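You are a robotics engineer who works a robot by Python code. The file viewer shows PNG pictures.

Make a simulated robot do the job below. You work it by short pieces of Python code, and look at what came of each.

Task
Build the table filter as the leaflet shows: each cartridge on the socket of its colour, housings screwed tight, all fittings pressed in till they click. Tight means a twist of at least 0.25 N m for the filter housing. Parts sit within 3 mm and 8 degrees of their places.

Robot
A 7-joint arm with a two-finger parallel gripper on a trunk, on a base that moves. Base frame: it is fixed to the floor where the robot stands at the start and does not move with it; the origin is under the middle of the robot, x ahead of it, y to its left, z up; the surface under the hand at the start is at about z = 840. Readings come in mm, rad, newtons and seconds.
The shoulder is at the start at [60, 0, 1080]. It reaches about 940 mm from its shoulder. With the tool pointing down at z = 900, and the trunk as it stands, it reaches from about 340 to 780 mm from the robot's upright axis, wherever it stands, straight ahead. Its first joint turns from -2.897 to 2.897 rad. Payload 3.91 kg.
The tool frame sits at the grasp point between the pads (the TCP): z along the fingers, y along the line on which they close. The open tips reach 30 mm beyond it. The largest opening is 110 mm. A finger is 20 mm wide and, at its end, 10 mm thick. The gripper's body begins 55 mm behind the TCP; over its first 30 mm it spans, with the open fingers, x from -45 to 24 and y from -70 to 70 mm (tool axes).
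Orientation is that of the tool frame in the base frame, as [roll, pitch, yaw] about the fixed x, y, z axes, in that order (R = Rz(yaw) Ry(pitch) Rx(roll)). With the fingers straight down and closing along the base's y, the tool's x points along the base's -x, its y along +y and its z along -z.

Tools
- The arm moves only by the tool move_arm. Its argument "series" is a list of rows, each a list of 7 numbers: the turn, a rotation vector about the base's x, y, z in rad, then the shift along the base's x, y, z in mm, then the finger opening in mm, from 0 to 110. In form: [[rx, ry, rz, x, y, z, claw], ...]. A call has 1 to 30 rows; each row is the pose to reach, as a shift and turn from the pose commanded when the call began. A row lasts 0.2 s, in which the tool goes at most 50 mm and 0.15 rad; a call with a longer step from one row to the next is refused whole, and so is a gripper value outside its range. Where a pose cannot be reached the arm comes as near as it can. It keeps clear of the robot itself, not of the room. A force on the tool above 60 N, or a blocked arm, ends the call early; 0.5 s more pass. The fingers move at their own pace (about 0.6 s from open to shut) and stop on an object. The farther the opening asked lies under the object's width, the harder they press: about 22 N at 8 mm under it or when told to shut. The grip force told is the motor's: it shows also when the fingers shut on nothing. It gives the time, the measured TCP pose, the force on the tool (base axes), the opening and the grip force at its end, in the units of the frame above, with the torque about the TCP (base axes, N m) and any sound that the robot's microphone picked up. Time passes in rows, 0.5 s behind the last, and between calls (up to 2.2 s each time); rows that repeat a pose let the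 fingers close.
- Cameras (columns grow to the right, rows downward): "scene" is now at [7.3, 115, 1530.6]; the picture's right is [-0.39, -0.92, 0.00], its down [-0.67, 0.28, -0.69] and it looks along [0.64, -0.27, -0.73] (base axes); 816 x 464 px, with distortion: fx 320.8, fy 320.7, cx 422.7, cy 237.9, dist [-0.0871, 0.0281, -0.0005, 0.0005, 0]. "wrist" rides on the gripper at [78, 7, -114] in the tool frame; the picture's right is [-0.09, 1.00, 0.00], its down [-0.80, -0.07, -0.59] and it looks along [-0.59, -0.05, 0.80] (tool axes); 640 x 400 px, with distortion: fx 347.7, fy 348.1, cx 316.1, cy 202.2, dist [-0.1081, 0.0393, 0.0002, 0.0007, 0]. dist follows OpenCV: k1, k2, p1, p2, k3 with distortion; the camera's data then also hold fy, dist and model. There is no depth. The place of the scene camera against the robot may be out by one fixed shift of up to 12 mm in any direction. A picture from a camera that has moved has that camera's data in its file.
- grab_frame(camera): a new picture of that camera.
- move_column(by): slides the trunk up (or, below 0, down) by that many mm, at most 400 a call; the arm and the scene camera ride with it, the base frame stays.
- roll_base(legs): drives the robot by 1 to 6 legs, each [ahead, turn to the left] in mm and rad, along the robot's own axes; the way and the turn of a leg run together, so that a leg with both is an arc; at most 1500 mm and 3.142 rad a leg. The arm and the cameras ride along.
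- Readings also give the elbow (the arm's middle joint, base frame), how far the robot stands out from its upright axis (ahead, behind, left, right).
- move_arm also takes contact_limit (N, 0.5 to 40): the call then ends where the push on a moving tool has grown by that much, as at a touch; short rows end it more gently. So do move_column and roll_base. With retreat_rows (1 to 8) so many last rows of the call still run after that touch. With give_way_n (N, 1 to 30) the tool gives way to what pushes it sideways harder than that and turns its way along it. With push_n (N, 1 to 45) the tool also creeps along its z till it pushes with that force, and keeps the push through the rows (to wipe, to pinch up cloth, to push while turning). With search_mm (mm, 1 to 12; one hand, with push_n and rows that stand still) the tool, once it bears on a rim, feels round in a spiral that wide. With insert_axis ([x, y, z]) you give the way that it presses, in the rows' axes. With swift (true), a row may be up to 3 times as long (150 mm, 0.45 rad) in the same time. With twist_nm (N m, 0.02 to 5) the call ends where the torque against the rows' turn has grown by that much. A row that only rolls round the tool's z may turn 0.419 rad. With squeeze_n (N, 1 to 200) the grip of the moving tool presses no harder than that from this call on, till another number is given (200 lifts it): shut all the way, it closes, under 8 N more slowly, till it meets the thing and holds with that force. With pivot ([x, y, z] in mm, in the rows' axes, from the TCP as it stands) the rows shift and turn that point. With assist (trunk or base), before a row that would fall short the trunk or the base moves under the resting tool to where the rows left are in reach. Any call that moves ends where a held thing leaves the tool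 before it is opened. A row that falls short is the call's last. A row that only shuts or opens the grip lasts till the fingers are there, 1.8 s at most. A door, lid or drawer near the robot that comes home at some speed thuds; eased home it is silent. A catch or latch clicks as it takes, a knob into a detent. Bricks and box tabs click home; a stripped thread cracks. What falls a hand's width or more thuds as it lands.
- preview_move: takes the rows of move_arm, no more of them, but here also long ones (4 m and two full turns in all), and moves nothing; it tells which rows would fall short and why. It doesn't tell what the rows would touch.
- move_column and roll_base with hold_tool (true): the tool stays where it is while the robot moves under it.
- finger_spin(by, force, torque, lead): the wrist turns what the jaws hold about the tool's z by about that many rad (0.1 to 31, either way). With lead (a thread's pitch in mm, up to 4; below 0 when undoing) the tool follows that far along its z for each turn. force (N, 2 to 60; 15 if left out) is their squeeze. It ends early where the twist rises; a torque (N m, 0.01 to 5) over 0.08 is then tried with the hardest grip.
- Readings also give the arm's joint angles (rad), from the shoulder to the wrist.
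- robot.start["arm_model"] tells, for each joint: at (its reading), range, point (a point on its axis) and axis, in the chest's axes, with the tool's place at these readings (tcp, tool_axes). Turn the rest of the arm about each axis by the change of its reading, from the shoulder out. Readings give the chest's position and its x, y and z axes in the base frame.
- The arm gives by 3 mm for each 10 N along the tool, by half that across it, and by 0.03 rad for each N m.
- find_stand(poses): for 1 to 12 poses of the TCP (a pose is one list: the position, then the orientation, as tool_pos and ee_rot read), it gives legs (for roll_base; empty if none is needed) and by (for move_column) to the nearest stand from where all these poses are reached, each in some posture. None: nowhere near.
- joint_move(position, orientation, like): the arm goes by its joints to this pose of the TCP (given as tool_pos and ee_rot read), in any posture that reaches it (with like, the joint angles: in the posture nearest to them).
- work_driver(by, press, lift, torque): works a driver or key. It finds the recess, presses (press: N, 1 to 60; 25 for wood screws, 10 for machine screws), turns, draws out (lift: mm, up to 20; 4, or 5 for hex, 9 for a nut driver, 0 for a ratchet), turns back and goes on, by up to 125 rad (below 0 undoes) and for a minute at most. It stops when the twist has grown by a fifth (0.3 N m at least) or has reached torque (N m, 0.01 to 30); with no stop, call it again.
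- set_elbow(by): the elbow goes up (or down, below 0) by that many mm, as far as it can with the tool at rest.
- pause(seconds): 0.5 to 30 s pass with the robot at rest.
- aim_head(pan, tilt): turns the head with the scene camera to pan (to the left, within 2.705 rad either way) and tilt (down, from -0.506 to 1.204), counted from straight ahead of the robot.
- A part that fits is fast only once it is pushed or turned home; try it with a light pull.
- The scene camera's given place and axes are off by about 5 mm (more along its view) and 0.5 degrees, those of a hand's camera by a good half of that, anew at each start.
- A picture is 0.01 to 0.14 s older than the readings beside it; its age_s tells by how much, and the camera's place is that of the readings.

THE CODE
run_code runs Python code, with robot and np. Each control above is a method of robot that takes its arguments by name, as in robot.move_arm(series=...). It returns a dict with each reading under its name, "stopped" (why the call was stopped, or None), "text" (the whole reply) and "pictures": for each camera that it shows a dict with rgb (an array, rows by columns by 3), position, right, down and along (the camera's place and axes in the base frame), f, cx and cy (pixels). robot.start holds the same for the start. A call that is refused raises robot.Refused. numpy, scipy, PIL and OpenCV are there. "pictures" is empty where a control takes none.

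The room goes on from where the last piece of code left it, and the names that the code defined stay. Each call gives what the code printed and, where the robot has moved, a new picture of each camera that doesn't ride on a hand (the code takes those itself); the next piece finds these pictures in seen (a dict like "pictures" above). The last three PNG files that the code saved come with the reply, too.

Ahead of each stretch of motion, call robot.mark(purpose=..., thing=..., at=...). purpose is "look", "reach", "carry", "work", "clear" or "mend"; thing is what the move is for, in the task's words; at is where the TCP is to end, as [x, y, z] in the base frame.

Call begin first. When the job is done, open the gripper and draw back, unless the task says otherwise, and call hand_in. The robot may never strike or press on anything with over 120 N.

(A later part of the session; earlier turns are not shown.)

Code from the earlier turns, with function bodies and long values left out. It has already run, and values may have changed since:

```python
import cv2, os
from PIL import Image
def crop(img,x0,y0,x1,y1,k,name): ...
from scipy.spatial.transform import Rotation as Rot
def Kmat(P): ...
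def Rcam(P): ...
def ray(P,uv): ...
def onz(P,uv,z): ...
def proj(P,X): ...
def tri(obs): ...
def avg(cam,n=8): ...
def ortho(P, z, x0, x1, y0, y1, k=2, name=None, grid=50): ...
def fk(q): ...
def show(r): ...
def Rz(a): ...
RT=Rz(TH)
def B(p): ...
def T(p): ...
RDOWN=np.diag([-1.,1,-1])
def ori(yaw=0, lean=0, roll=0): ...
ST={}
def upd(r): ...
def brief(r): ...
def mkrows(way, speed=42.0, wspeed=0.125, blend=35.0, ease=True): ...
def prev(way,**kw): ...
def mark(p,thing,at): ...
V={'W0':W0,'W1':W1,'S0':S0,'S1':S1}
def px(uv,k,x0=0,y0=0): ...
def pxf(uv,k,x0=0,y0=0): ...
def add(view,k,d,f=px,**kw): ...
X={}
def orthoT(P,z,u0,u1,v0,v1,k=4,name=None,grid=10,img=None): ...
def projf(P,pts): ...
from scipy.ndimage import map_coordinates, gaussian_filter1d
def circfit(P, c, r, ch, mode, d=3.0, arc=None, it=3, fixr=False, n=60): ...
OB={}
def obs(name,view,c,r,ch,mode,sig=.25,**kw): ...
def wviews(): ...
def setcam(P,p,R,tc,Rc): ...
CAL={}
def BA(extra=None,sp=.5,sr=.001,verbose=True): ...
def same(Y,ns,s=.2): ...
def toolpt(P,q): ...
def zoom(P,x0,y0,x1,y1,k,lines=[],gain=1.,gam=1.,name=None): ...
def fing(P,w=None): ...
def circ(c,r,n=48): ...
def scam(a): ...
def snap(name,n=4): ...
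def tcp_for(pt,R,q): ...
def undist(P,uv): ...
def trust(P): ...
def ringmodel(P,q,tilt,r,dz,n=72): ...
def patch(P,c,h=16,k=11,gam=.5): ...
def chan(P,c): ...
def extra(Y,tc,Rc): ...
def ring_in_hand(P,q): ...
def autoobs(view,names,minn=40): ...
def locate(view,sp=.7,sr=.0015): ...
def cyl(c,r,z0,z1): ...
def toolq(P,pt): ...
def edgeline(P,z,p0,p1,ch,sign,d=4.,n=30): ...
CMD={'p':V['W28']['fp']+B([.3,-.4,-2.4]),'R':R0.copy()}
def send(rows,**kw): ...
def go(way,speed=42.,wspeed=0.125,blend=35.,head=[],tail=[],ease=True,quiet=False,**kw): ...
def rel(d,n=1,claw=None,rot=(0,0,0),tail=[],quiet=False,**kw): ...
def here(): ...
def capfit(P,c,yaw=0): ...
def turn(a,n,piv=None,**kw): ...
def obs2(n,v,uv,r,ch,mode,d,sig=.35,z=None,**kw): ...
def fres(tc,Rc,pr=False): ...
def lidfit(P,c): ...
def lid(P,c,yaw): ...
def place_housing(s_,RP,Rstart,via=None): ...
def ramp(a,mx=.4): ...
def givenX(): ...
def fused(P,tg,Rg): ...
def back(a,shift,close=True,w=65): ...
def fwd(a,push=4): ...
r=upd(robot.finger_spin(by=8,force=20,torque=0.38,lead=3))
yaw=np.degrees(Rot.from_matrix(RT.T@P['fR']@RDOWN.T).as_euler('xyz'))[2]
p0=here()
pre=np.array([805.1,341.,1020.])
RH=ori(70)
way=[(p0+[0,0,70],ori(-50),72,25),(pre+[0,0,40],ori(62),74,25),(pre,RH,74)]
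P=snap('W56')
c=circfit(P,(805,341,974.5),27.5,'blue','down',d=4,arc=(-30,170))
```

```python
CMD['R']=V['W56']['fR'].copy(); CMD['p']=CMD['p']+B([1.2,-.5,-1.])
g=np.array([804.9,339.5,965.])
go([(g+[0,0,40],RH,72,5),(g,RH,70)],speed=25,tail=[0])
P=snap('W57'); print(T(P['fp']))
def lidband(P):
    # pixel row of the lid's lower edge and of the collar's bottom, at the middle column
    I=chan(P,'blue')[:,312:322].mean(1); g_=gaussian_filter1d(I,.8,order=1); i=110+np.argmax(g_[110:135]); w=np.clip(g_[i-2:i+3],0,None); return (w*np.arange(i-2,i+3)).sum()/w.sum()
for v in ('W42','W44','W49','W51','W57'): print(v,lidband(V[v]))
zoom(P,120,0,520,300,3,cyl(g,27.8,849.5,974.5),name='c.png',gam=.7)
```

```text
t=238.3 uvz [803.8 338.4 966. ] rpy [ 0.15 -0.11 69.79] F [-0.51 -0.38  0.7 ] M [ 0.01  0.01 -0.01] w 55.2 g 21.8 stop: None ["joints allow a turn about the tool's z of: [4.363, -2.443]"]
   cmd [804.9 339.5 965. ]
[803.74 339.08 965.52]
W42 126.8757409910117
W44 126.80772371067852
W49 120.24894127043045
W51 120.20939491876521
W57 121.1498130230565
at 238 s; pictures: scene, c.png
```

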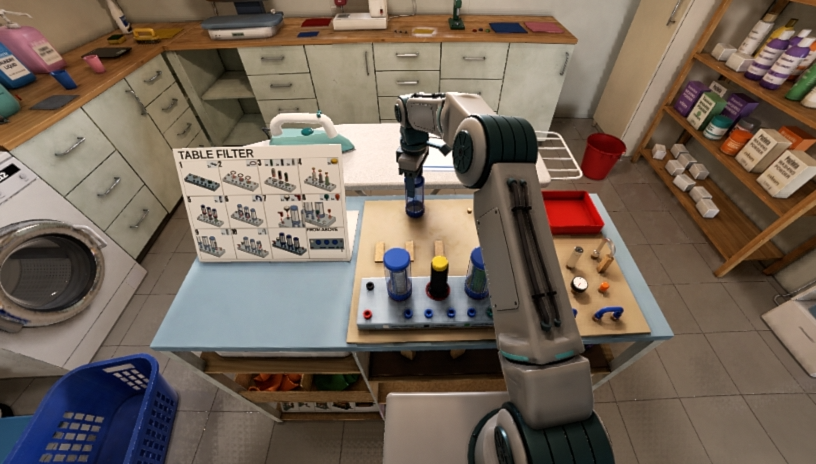

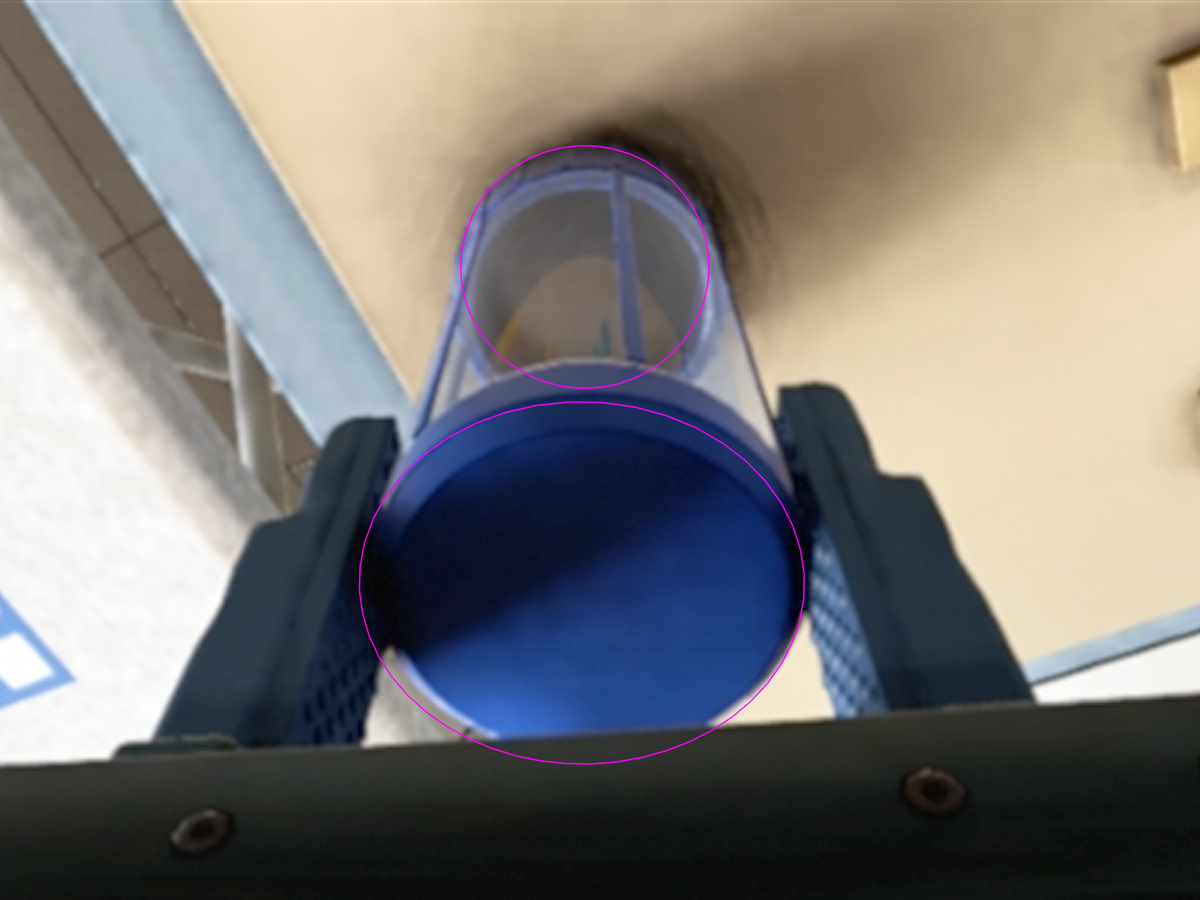

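```python
qH=np.array([-.5,.2,116.0]); RP=ori(170)
CMD['p']=CMD['p']+B([-.9,-.3,.4])
place_housing(X['sK'],RP,RH)
P=snap('W58')
for n in ('pR','pT','pW','pO'): 
    try: autoobs('W58',[n],45)
    except Exception as e: print(e)
cb=T(toolpt(P,qH)[0]); print('bottom',cb,'socket',X['sK'],'err',T(P['fp'])-here())
zoom(P,0,0,640,300,2.3,[circ(cb,27.8)]+[circ(X[n],5) for n in ('pK','pR','pB1','pB2','pB3','pB4','pT','pW','pO')],name='c.png',gam=.7)
zoom(P,250,20,390,150,7,[circ(X['sK']*[1,1,0]+[0,0,883],28.5)],name='a.png',gam=.7)
```

```text
21 every row is in reach
t=243.9 uvz [ 509.97  290.84 1014.8 ] rpy [  0.26  -0.29 169.82] F [ 0.57  0.19 -1.  ] M [ 0.04  0.01 -0.03] w 55.2 g 22.4 stop: None ["joints allow a turn about the tool's z of: [5.76, -1.396]"]
[0.225, 0.202, 0.602, 2.217, -0.169, 0.77, -2.503] [ 509.66  290.93 1015.  ]
pR [ 1.17 -1.31] r=5.39 sg=0.64 n=57 REJ
pT [ 0.92 -2.  ] r=5.61 sg=0.85 n=49 REJ
pW [-1.96 -0.88] r=5.41 sg=0.44 n=60 REJ
pO [-0.18  0.32] r=4.99 sg=0.12 n=60 
bottom [508.63 290.71 898.98] socket [509.13 290.82 893.97] err [ 0.06  0.4  -0.02]
at 244 s; pictures: scene, c.png, a.png
```

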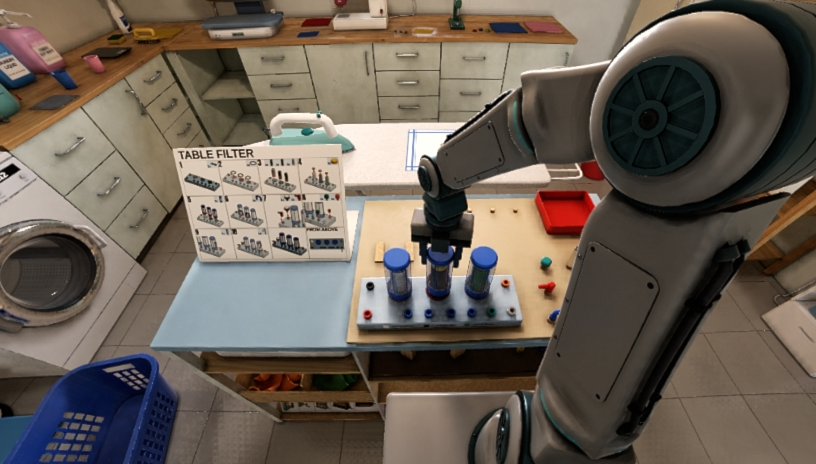

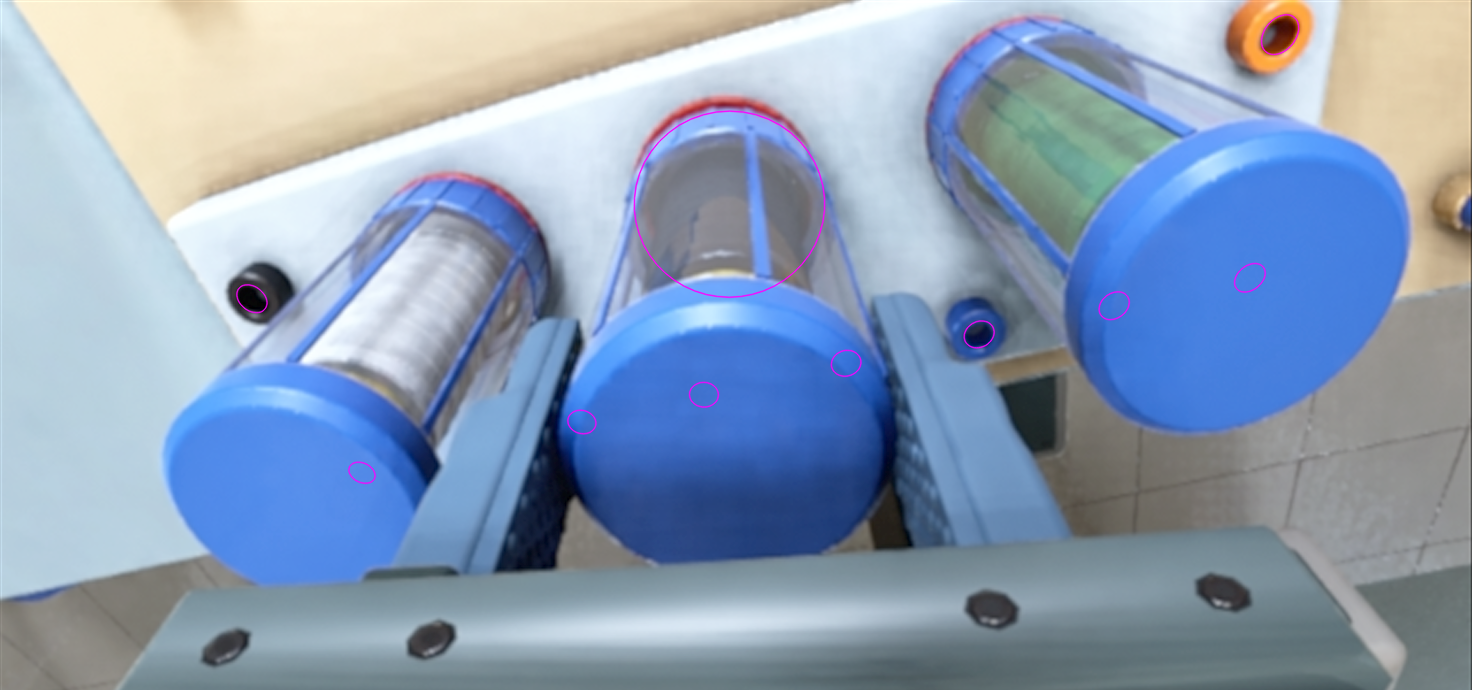

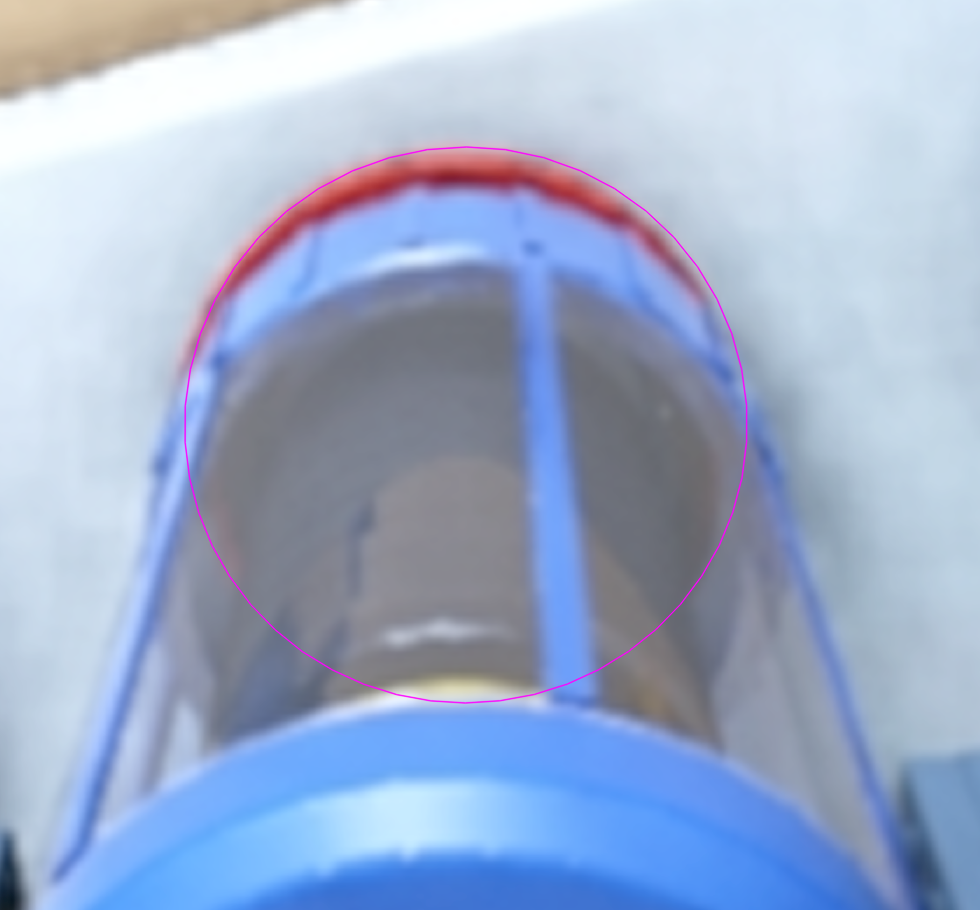

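```python
autoobs('W58',['pK','pB4'],45); locate('W58'); P=V['W58']; print('bottom',T(toolpt(P,qH)[0]))
p0=here()
go([(p0+[0,0,-11],RP,0)],speed=2.5,contact_limit=5,ease=False)
P=snap('W59'); cb=T(toolpt(P,qH)[0]); print('bottom',cb,T(P['fp']))
if 890<cb[2]<894.5:
    mark('work','filter housing',T(P['fp'])+[0,0,-9])
    r=fwd(5.3,5); print(r['joint angles'])
    P=snap('W60'); print(T(P['fp']))
    zoom(P,0,0,640,300,2.3,[circ(X[n],5) for n in ('pK','pR','pB1','pB2','pB3','pB4')],name='c.png',gam=.7)
```

```text
pK [1.09 2.47] r=5.29 sg=0.58 n=56 REJ
pB4 [-0.17  0.24] r=4.78 sg=0.16 n=60 
W58 shift [ 0.18 -0.2   0.08] rot [-0.22 -0.06  0.07] res [ 0.12 -0.03 -0.05 -0.04] TCP [ 509.9   291.13 1015.05] rpy [  0.31  -0.22 169.84]
bottom [508.82 290.48 899.06]
t=245.5 uvz [ 510.06  289.92 1009.9 ] rpy [  0.15  -0.23 169.82] F [-0.89 -0.82 -1.5 ] M [ 0.06 -0.03  0.02] w 55.2 g 21.8 stop: stopped in row 6: the force on the tool changed by as much as was asked; the commanded pose now lies on the row's line, as far along as the tool got ["joints allow a turn about the tool's z of: [5.76, -1.396]", "stopped in row 6: the force on the tool changed by as much as was asked; the commanded pose now lies on the row's line, as far along as the tool got"]
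   cmd [ 510.06  289.92 1009.9 ]
bottom [508.79 290.12 893.8 ] [ 509.68  290.52 1009.8 ]
t=249.2 uvz [ 510.    291.37 1007.2 ] rpy [   0.26   -0.11 -133.74] F [ 0.19 -0.89  3.1 ] M [0.05 0.02 0.06] w 55.2 g 21.9 stop: None ["joints allow a turn about the tool's z of: [0.524, -6.283]"]
[-0.482, 0.185, -0.169, 2.229, 0.04, 0.731, 2.592]
[ 509.58  291.45 1007.17]
at 249 s; pictures: scene, c.png
```

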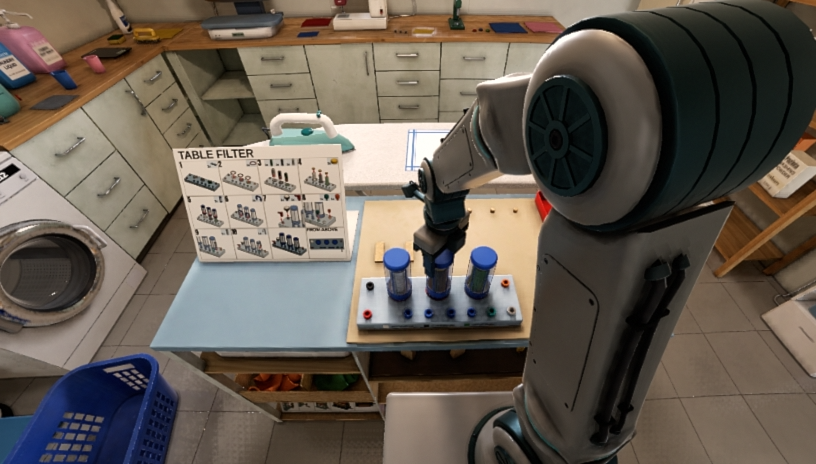

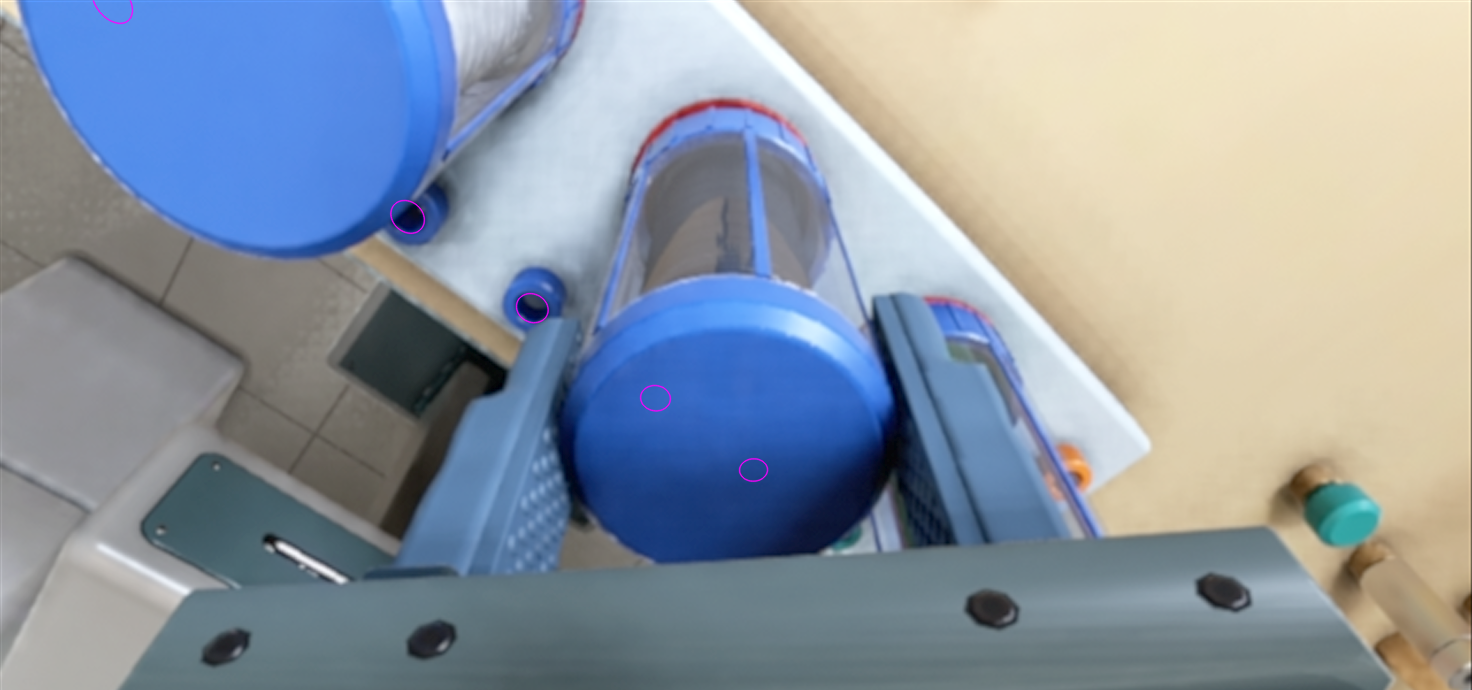

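```python
back(5.3,[-.5,-.6,1.2]); r=fwd(5.35)
if not r['stopped']:
    back(5.35,[0,0,1.5]); r=fwd(5.35)
F=T(r['wrist_force']); p=T(r['tool_pos']); print(p,F)
if not r['stopped']:
    back(3.2,[0,0,1.5],close=False)
    r=upd(robot.finger_spin(by=8,force=20,torque=0.38,lead=3)); ST['claw']=r['width']; brief(r)
P=snap('W61'); print(T(P['fp']))
zoom(P,0,0,640,300,2.3,[circ(X[n],5) for n in ('pK','pR','pB1','pB2','pB3','pB4','pT','pO')]+[circ((x[0],x[1],1011),24.8) for x in (X['sK'],X['sW'],X['sG'])],name='c.png',gam=.7)
```

```text
t=253.5 uvz [ 509.28  291.03 1007.3 ] rpy [  0.38  -0.11 170.  ] F [ 0.35 -0.1  -0.4 ] M [ 0.02 -0.02  0.03] w 55.6 g 22.6 stop: None ["joints allow a turn about the tool's z of: [5.76, -1.396]"]
t=257.1 uvz [ 510.13  290.99 1004.  ] rpy [   0.21    0.   -136.55] F [-0.44  1.33  3.4 ] M [0.03 0.02 0.03] w 55.6 g 22.7 stop: None ["joints allow a turn about the tool's z of: [1.396, -6.283]"]
t=261.3 uvz [ 509.69  291.06 1004.  ] rpy [  0.26   0.   170.17] F [ 0.28 -0.85  0.  ] M [ 0.03 -0.01  0.  ] w 55.7 g 21.5 stop: None ["joints allow a turn about the tool's z of: [5.76, -1.396]"]
t=265.0 uvz [ 508.26  291.22 1002.2 ] rpy [   0.26    0.   -136.83] F [ 0.16 -0.47  3.6 ] M [-0.05  0.19  0.04] w 55.7 g 22.1 stop: None ["joints allow a turn about the tool's z of: [1.396, -6.283]"]
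[ 508.26  291.22 1002.2 ] [ 0.16 -0.47  3.6 ]
t=267.5 uvz [ 508.3   291.12 1002.1 ] rpy [ 0.03 -0.17 46.81] F [-0.51 -0.38 -0.2 ] M [-0.02 -0.02 -0.01] w 64.8 g 0.0 stop: None ["joints allow a turn about the tool's z of: [3.665, -3.665]"]
t=280.6 uvz [509.97 291.15 999.3 ] rpy [ -0.03   0.06 -72.83] F [0.06 0.13 0.  ] M [-0.01 -0.   -0.02] w 70.4 g 0.0 stop: the twist at the wrist rose to the torque asked for ['mean force: [-0.17, 0.45, 0.05]', 'fingers rolled: 2.443', 'strokes: 3', 'stopped: the twist at the wrist rose to the torque asked for']
[509.82 291.16 999.78]
at 281 s; pictures: scene, c.png
```

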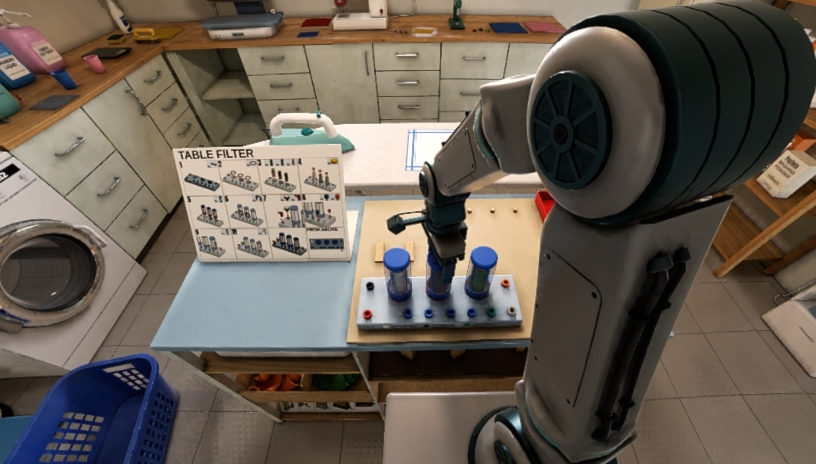

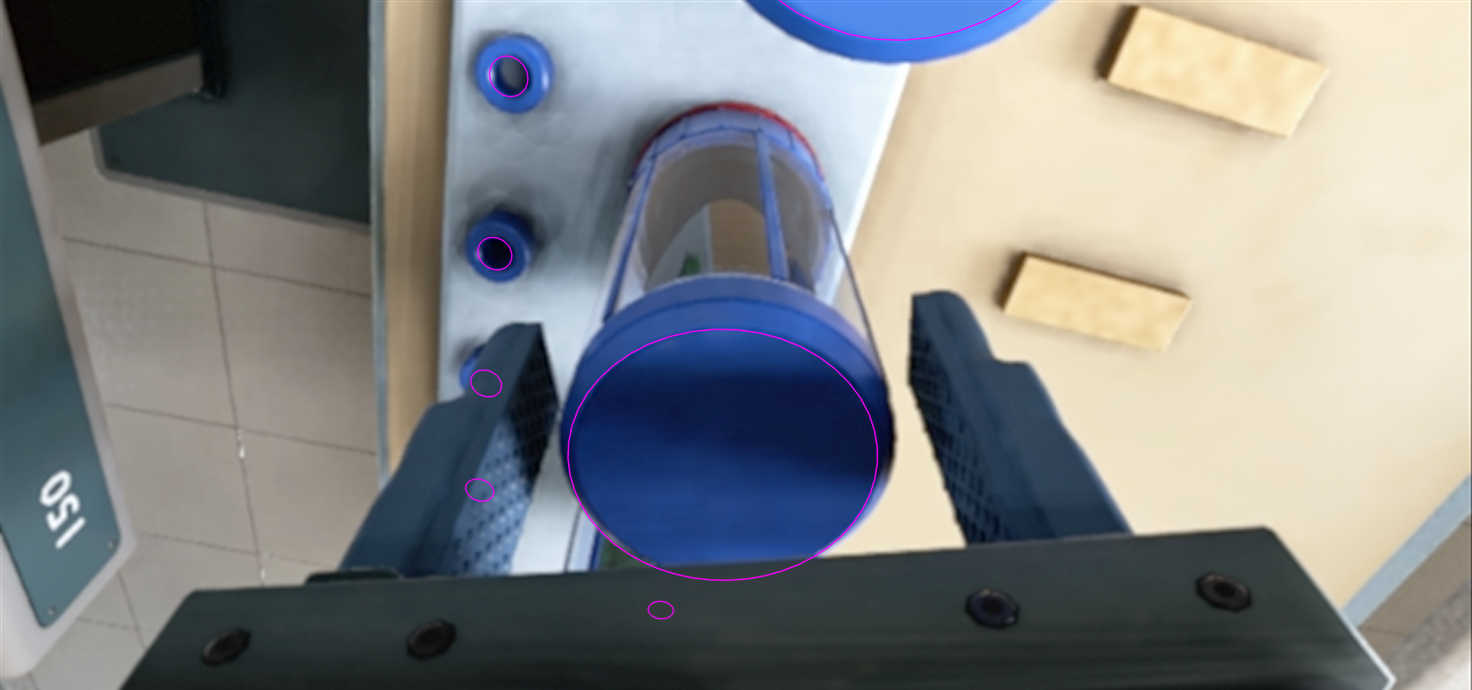

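```python
autoobs('W61',['pB1','pB2'],45); locate('W61')
for v in wviews():
    if not any(v in o for o in OB.values()): setcam(V[v],*fused(V[v],CAL['tg'],CAL['Rg']),CAL['tc'],CAL['Rc'])
def vertical(P,p0,dirv,s0,s1,z0,z1,k=6,grid=10,gam=.7):
    # picture on a vertical plane through p0 along dirv (table coords); left = +s
    d=np.r_[dirv,0]/np.linalg.norm(dirv)
    ss=s1-np.arange(int((s1-s0)*k))/k; zs=z1-np.arange(int((z1-z0)*k))/k
    Z,S_=np.meshgrid(zs,ss,indexing='ij'); pts=np.r_[p0,0]+S_.reshape(-1,1)*d+Z.reshape(-1,1)*[0,0,1]
    uv=projf(P,pts@RT.T); im=cv2.remap(P['rgb'],uv[:,0].reshape(Z.shape).astype('f'),uv[:,1].reshape(Z.shape).astype('f'),cv2.INTER_CUBIC)
    im=np.ascontiguousarray((255*(im/255.)**gam).astype(np.uint8)); ov=im.copy()
    for z in np.arange(np.ceil(z0/grid)*grid,z1,grid):
        r=int(round((z1-z)*k)); cv2.line(ov,(0,r),(im.shape[1],r),(255,255,0),1)
        for q in (im,ov): cv2.putText(q,'%d'%z,(2,r-2),0,.4,(255,0,255),1)
    for y in np.arange(np.ceil(s0/grid)*grid,s1,grid):
        r=int(round((s1-y)*k)); cv2.line(ov,(r,0),(r,im.shape[0]),(255,255,0),1)
        for q in (im,ov): cv2.putText(q,'%d'%y,(r+2,12),0,.4,(255,0,255),1)
    return cv2.addWeighted(im,.7,ov,.3,0)
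ims=[orthoT(V[v],885,400,470,-150,60,6,grid=10) for v in ('W0','W1')]
Image.fromarray(np.vstack(ims)).save('a.png')
zoom(V['W38'],360,0,620,220,5,[],name='b.png',gam=.7)
zoom(V['W45'],440,40,640,250,5,[],name='c.png',gam=.7)
```

```text
pB1 fail
pB2 [0.94 0.25] r=5.13 sg=0.10 n=60 
W61 shift [-0.78 -0.18  0.18] rot [0.08 0.39 0.12] res [-0.31  0.04] TCP [509.04 290.99 999.96] rpy [ -0.02   0.12 -72.79]
at 281 s; pictures: a.png, b.png, c.png
```

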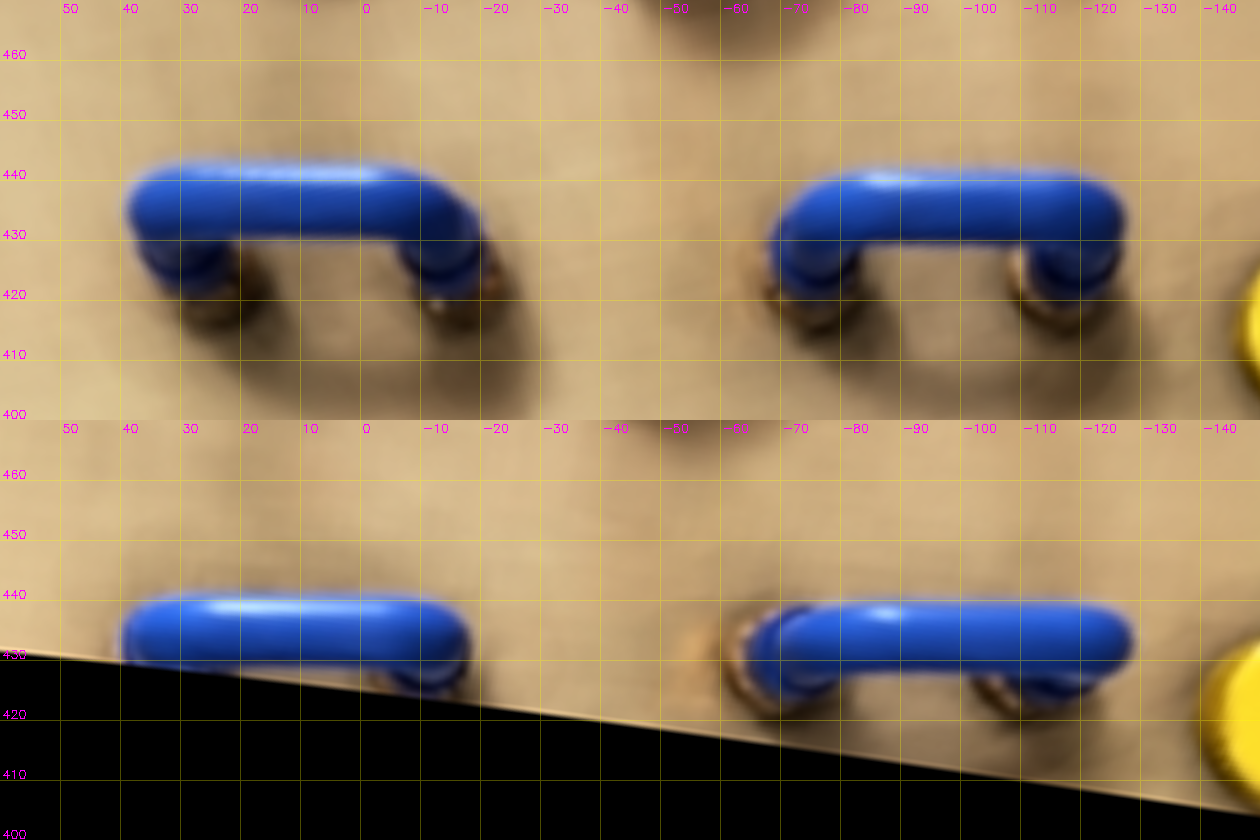

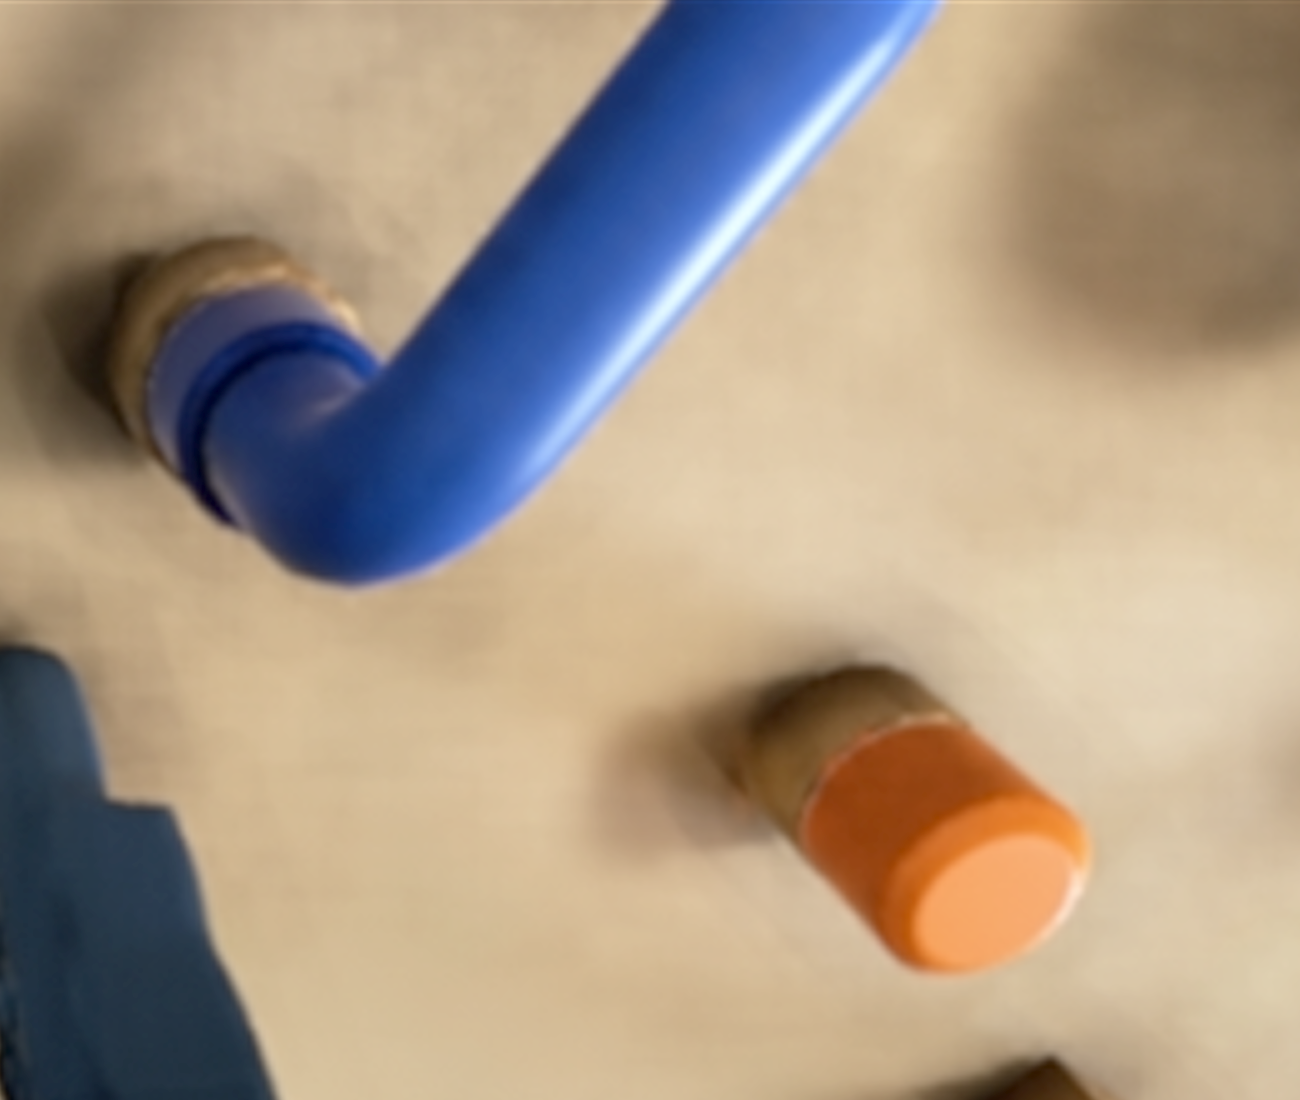

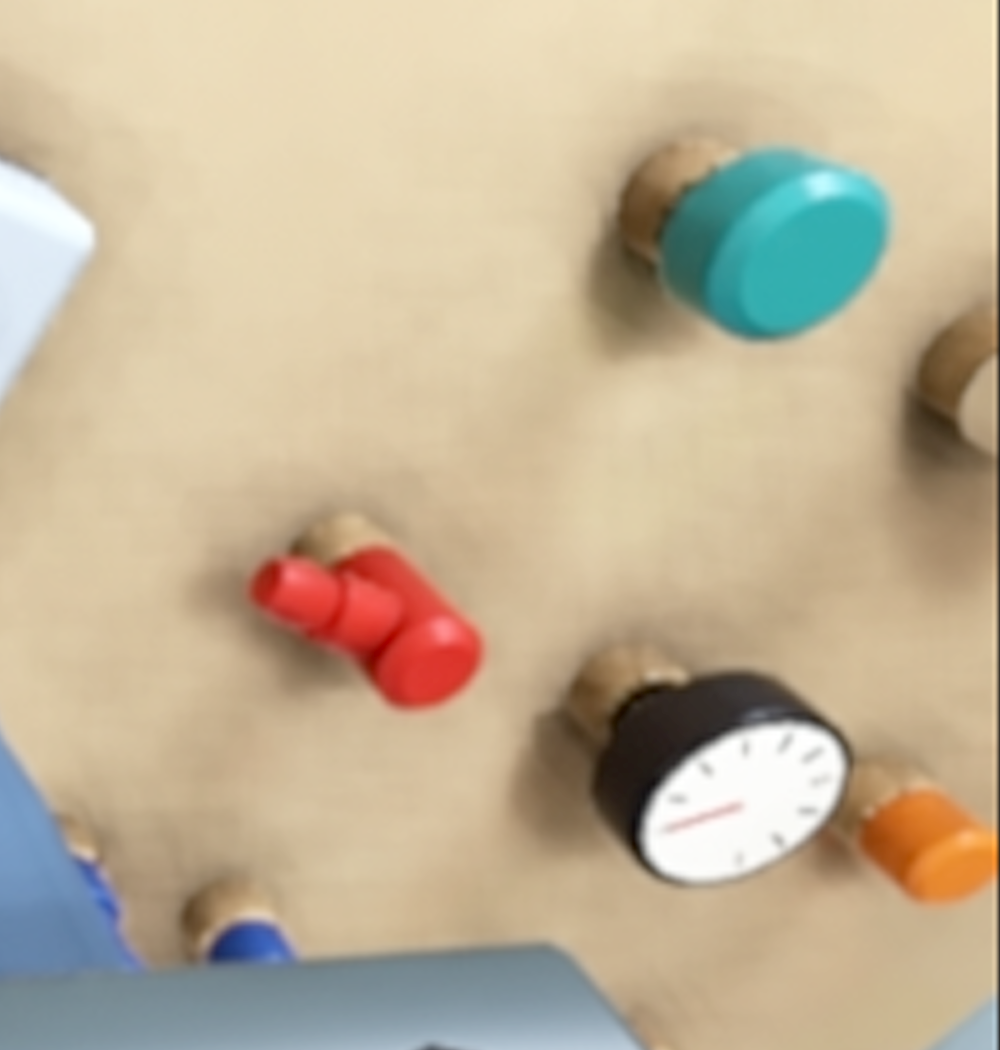

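```python
P=V['W61']; CMD['p']=P['fp'].copy(); CMD['R']=ori(-72.8); OFF=np.zeros(3)
p0=here()
mark('clear','filter housing',p0+[0,0,65])
go([(p0+[0,0,65],ori(-72.8),70)],speed=30)
mark('reach','blue U-tube',p0+[-125,0,65])
r=upd(robot.roll_base(legs=[[-125,0]])); print(r['text'])
P=snap('W62'); print(T(P['fp']))
zoom(P,0,0,640,300,2.3,[circ(X[n],5) for n in ('pK','pR','pB1','pB2','pB3','pB4','pT','pO','pW')],name='c.png',gam=.7)
```

```text
t=281.9 uvz [ 509.91  291.97 1065.7 ] rpy [  0.03   0.06 -72.83] F [ 0.32 -0.   -0.3 ] M [-0.03 -0.01  0.  ] w 70.4 g 0.0 stop: None ["joints allow a turn about the tool's z of: [1.396, -4.538]"]
   cmd [ 509.04  290.99 1064.96]
time_s: 283.4
tool_pos: [457.6, 160.0, 1064.7]
ee_rot: [3.141, -0.001, 1.552]
wrist_force: [1.2, 0.9, -0.4]
moment: [0.0, -0.02, 0.01]
width: 70.4
grasp_force: 0.1
joint angles: [-0.396, 0.082, -0.077, 2.155, 0.01, 0.902, 1.555]
elbow: [158.6, 167.0, 1456.6]
trunk travel left (down, up): [-526.0, 84.0]
robot x, y, heading: [32.6, 189.0, -0.349]
stands out: [469.0, 259.0, 258.0, 258.0]
chest position: [34.4, 190.2, 1080.6]
chest axes: [[0.9405, -0.3398, 0.0004], [0.3398, 0.9405, -0.0001], [-0.0003, 0.0002, 1.0]]
head pan, tilt: [0.0, 0.852]
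[ 384.01  295.49 1064.41]
at 283 s; pictures: scene, c.png
```

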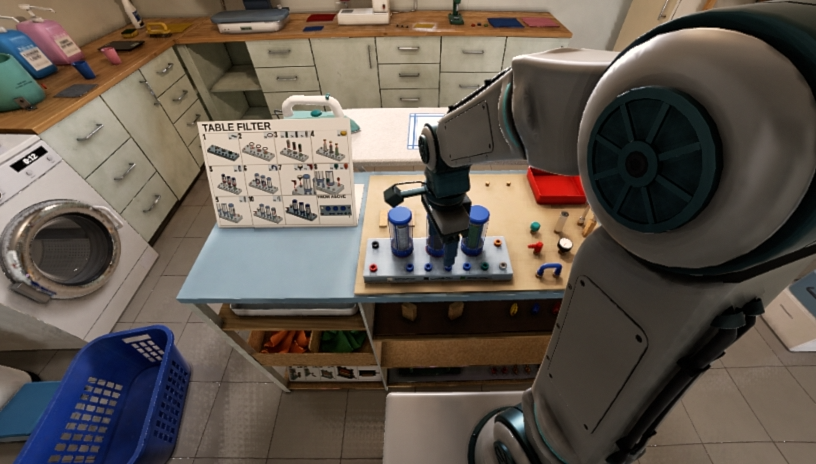

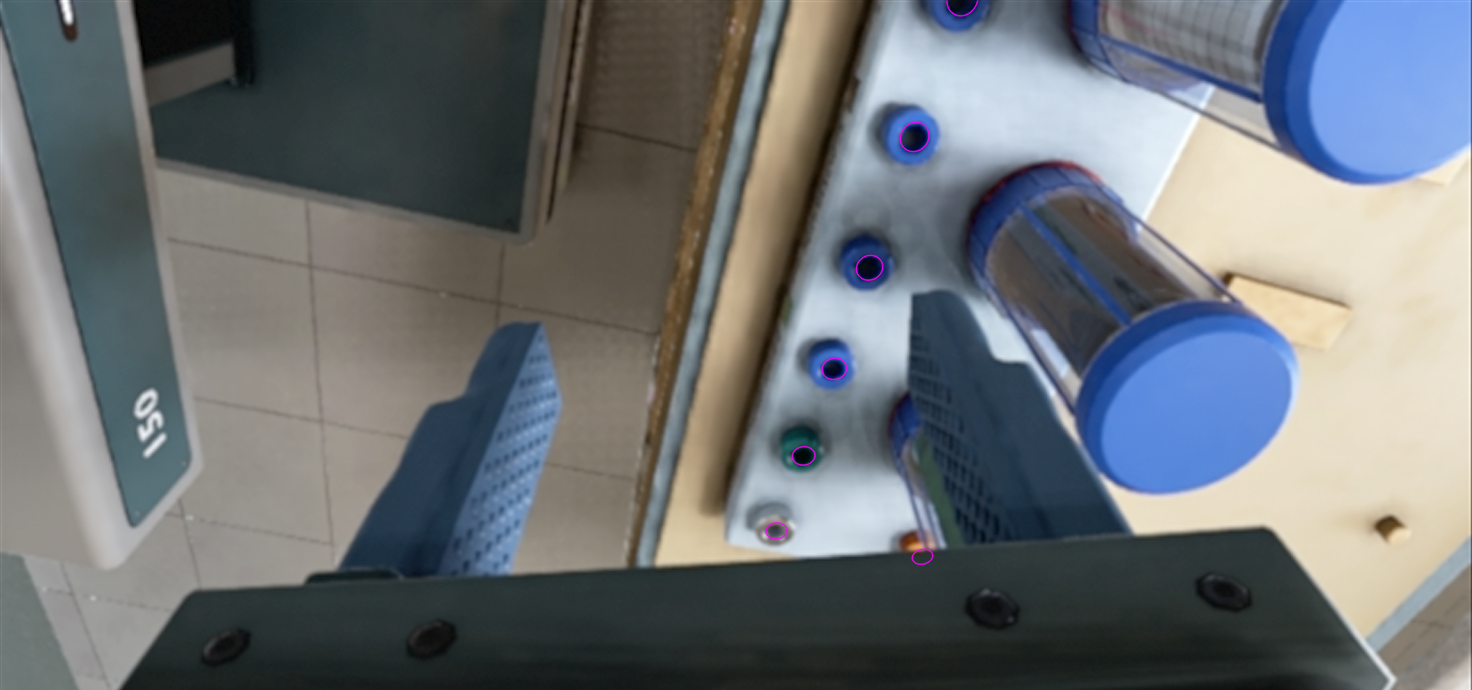

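```python
autoobs('W62',['pB2','pB3','pB4','pT'],45); locate('W62'); P=V['W62']
CMD['p']=P['fp'].copy(); CMD['R']=ori(-72.85)
RL=ori(0,12)
g=tcp_for([434.1,11,880.5],RL,(-1.3,0,23.5)); pre=g+[0,0,36]
way=[(pre+[-5,15,50],RL,70,45),(pre,RL,70)]
prev(way,wspeed=.14)
mark('reach','blue U-tube',g)
go(way,wspeed=.14)
P=snap('W63'); print(T(P['fp']),ST['r']['joint angles'])
zoom(P,0,0,640,300,2.3,[],name='c.png',gam=.7)
Image.fromarray(vertical(P,(434.1,0),(0,1),-30,50,845,910,14,5)).save('a.png')
```

```text
pB2 [ 0.01 -0.54] r=5.03 sg=0.09 n=60 
pB3 [-0.49 -0.4 ] r=4.94 sg=0.14 n=60 
pB4 [-0.5 -0.3] r=4.68 sg=0.08 n=60 REJ
pT [-0.39 -0.38] r=4.83 sg=0.27 n=60 
W62 shift [0.19 0.39 0.03] rot [ 0.08 -0.19  0.57] res [ 0.22  0.15  0.73  0.28 -0.68 -0.54] TCP [ 384.2   295.88 1064.44] rpy [  0.03   0.07 -72.75]
13 every row is in reach
t=286.4 uvz [428.83  11.64 938.3 ] rpy [  0.03 -11.8    0.16] F [-0.57 -0.19 -0.1 ] M [-0.01  0.01  0.02] w 70.4 g 0.0 stop: None ["joints allow a turn about the tool's z of: [4.538, -3.665]"]
   cmd [427.94  11.   939.22]
[428.27  11.35 938.98] [0.382, 0.389, -0.063, 2.197, 0.312, 0.387, -0.747]
at 286 s; pictures: scene, c.png, a.png
```

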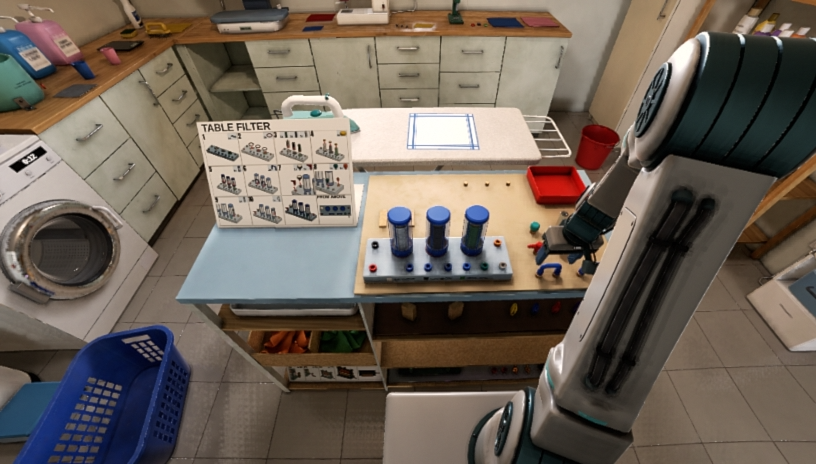

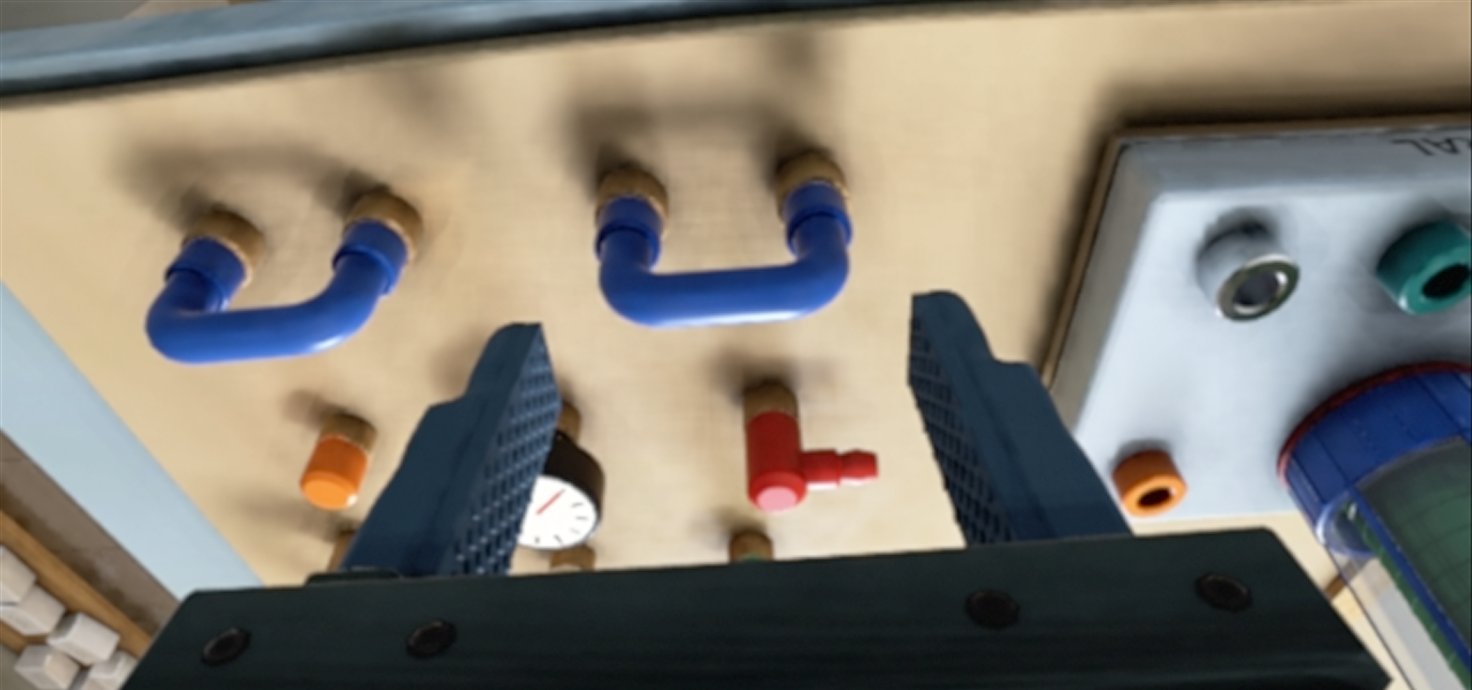

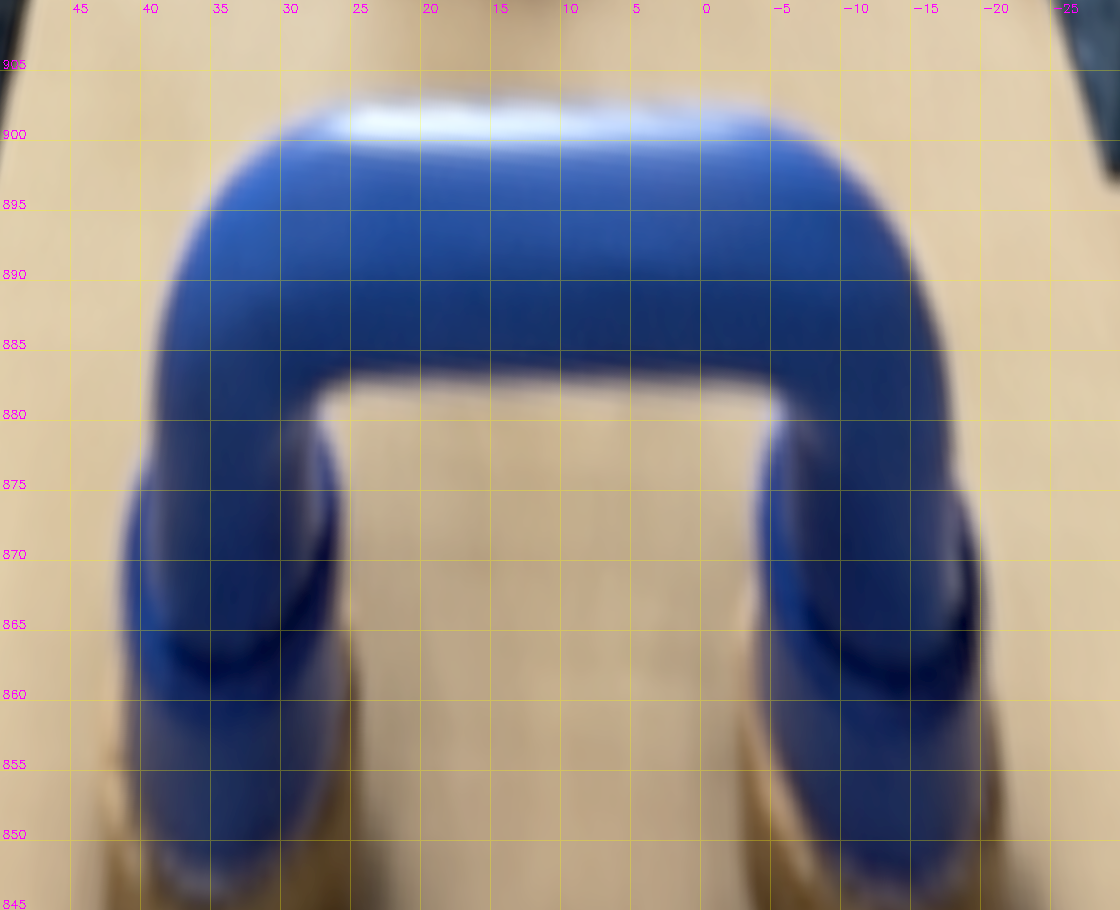

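```python
autoobs('W63',['pW','pO'],45); locate('W63'); P=V['W63']
def barfit(P,u,v0,v1,zc):
    # silhouette of the cross bar: returns the mid-ray's height on the plane u, at both ends
    out=[]
    for v in (v0,v1):
        I=chan(P,'blue'); zs=np.linspace(zc-18,zc+18,241); e=[]
        for dv in (-2,0,2):
            uv=projf(P,np.stack([np.full_like(zs,u),np.full_like(zs,v+dv),zs],1)@RT.T); val=map_coordinates(I,[uv[:,1],uv[:,0]],order=3); g_=gaussian_filter1d(val,2,order=1)
            w=np.clip(g_-.5*g_.max(),0,None); w2=np.clip(-g_+.5*g_.min(),0,None); e.append([(w*zs).sum()/w.sum(),(w2*zs).sum()/w2.sum()])
        out.append(np.mean(e,0))
    return np.array(out)
print(barfit(P,434.2,22,0,893),barfit(P,433,-86,-109,893))
RL=ori(-.6,12)
g=tcp_for([434.2,10.8,880.9],RL,(-1.3,0,23.5))
go([(g+[0,0,14],RL,70,3),(g,RL,68)],speed=18,tail=[0])
P=snap('W64'); autoobs('W64',['pW','pO'],45); locate('W64')
print(barfit(P,434.2,22,0,893))
zoom(P,0,0,640,300,2.3,[],name='c.png',gam=.7)
Image.fromarray(vertical(P,(434.2,0),(0,1),-30,50,845,910,14,5)).save('a.png')
```

```text
pW [1.64 1.18] r=6.16 sg=0.70 n=48 REJ
pO [-1.39 -0.09] r=4.78 sg=0.15 n=60 
W63 shift [ 0.54 -0.3   0.47] rot [ 0.08 -0.34 -0.4 ] res [-0.12  0.34] TCP [428.8   11.05 939.44] rpy [  0.02 -11.81   0.11]
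[[883.92 902.85]
 [883.79 903.51]] [[885.09 903.86]
 [885.5  903.2 ]]
t=288.4 uvz [428.01  10.31 903.8 ] rpy [  0.09 -11.8   -0.36] F [-0.76  1.01 -0.8 ] M [ 0.01 -0.01 -0.02] w 55.3 g 21.8 stop: None ["joints allow a turn about the tool's z of: [4.538, -3.665]"]
   cmd [428.04  10.86 903.62]
pW [-2.13 -2.42] r=6.60 sg=0.63 n=55 REJ
pO [-2.38  2.78] r=5.43 sg=1.07 n=50 REJ
Traceback (most recent call last):
  File "code93", line 17, in <module>
    P=snap('W64'); autoobs('W64',['pW','pO'],45); locate('W64')
                                                  ~~~~~~^^^^^^^
  File "code29", line 21, in locate
    s=least_squares(res,np.zeros(6),loss='soft_l1',f_scale=2.); P.update(cam(s.x))
  File "code29", line 19, in res
    uv=projf(cam(a),np.array([X[n] for n in ns])@RT.T)
                    ~~~~~~~~~~~~~~~~~~~~~~~~~~~~^~~~~
ValueError: matmul: Input operand 1 has a mismatch in its core dimension 0, with gufunc signature (n?,k),(k,m?)->(n?,m?) (size 3 is different from 0)
at 288 s; pictures: scene
```

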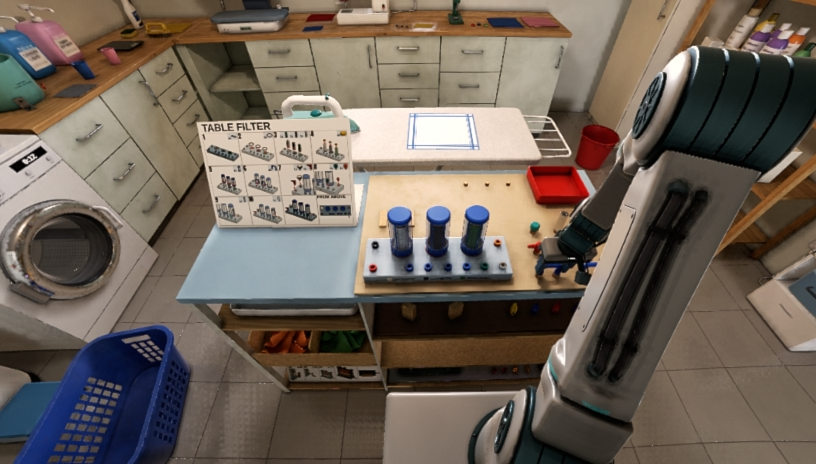

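```python
_loc=locate
def locate(view,**k):
    if any(view in o for o in OB.values()): return _loc(view,sp=.5,sr=.0012)
    print(view,'no landmarks; TCP',T(V[view]['fp']))
P=V['W64']; print(T(P['fp']))
print(barfit(P,434.2,22,0,893))
zoom(P,0,0,640,300,2.3,[],name='c.png',gam=.7)
Image.fromarray(vertical(P,(434.2,0),(0,1),-30,50,845,910,14,5)).save('a.png')
```

```text
[427.88   9.94 903.84]
[[885.04 900.27]
 [885.04 901.66]]
at 288 s; pictures: c.png, a.png
```

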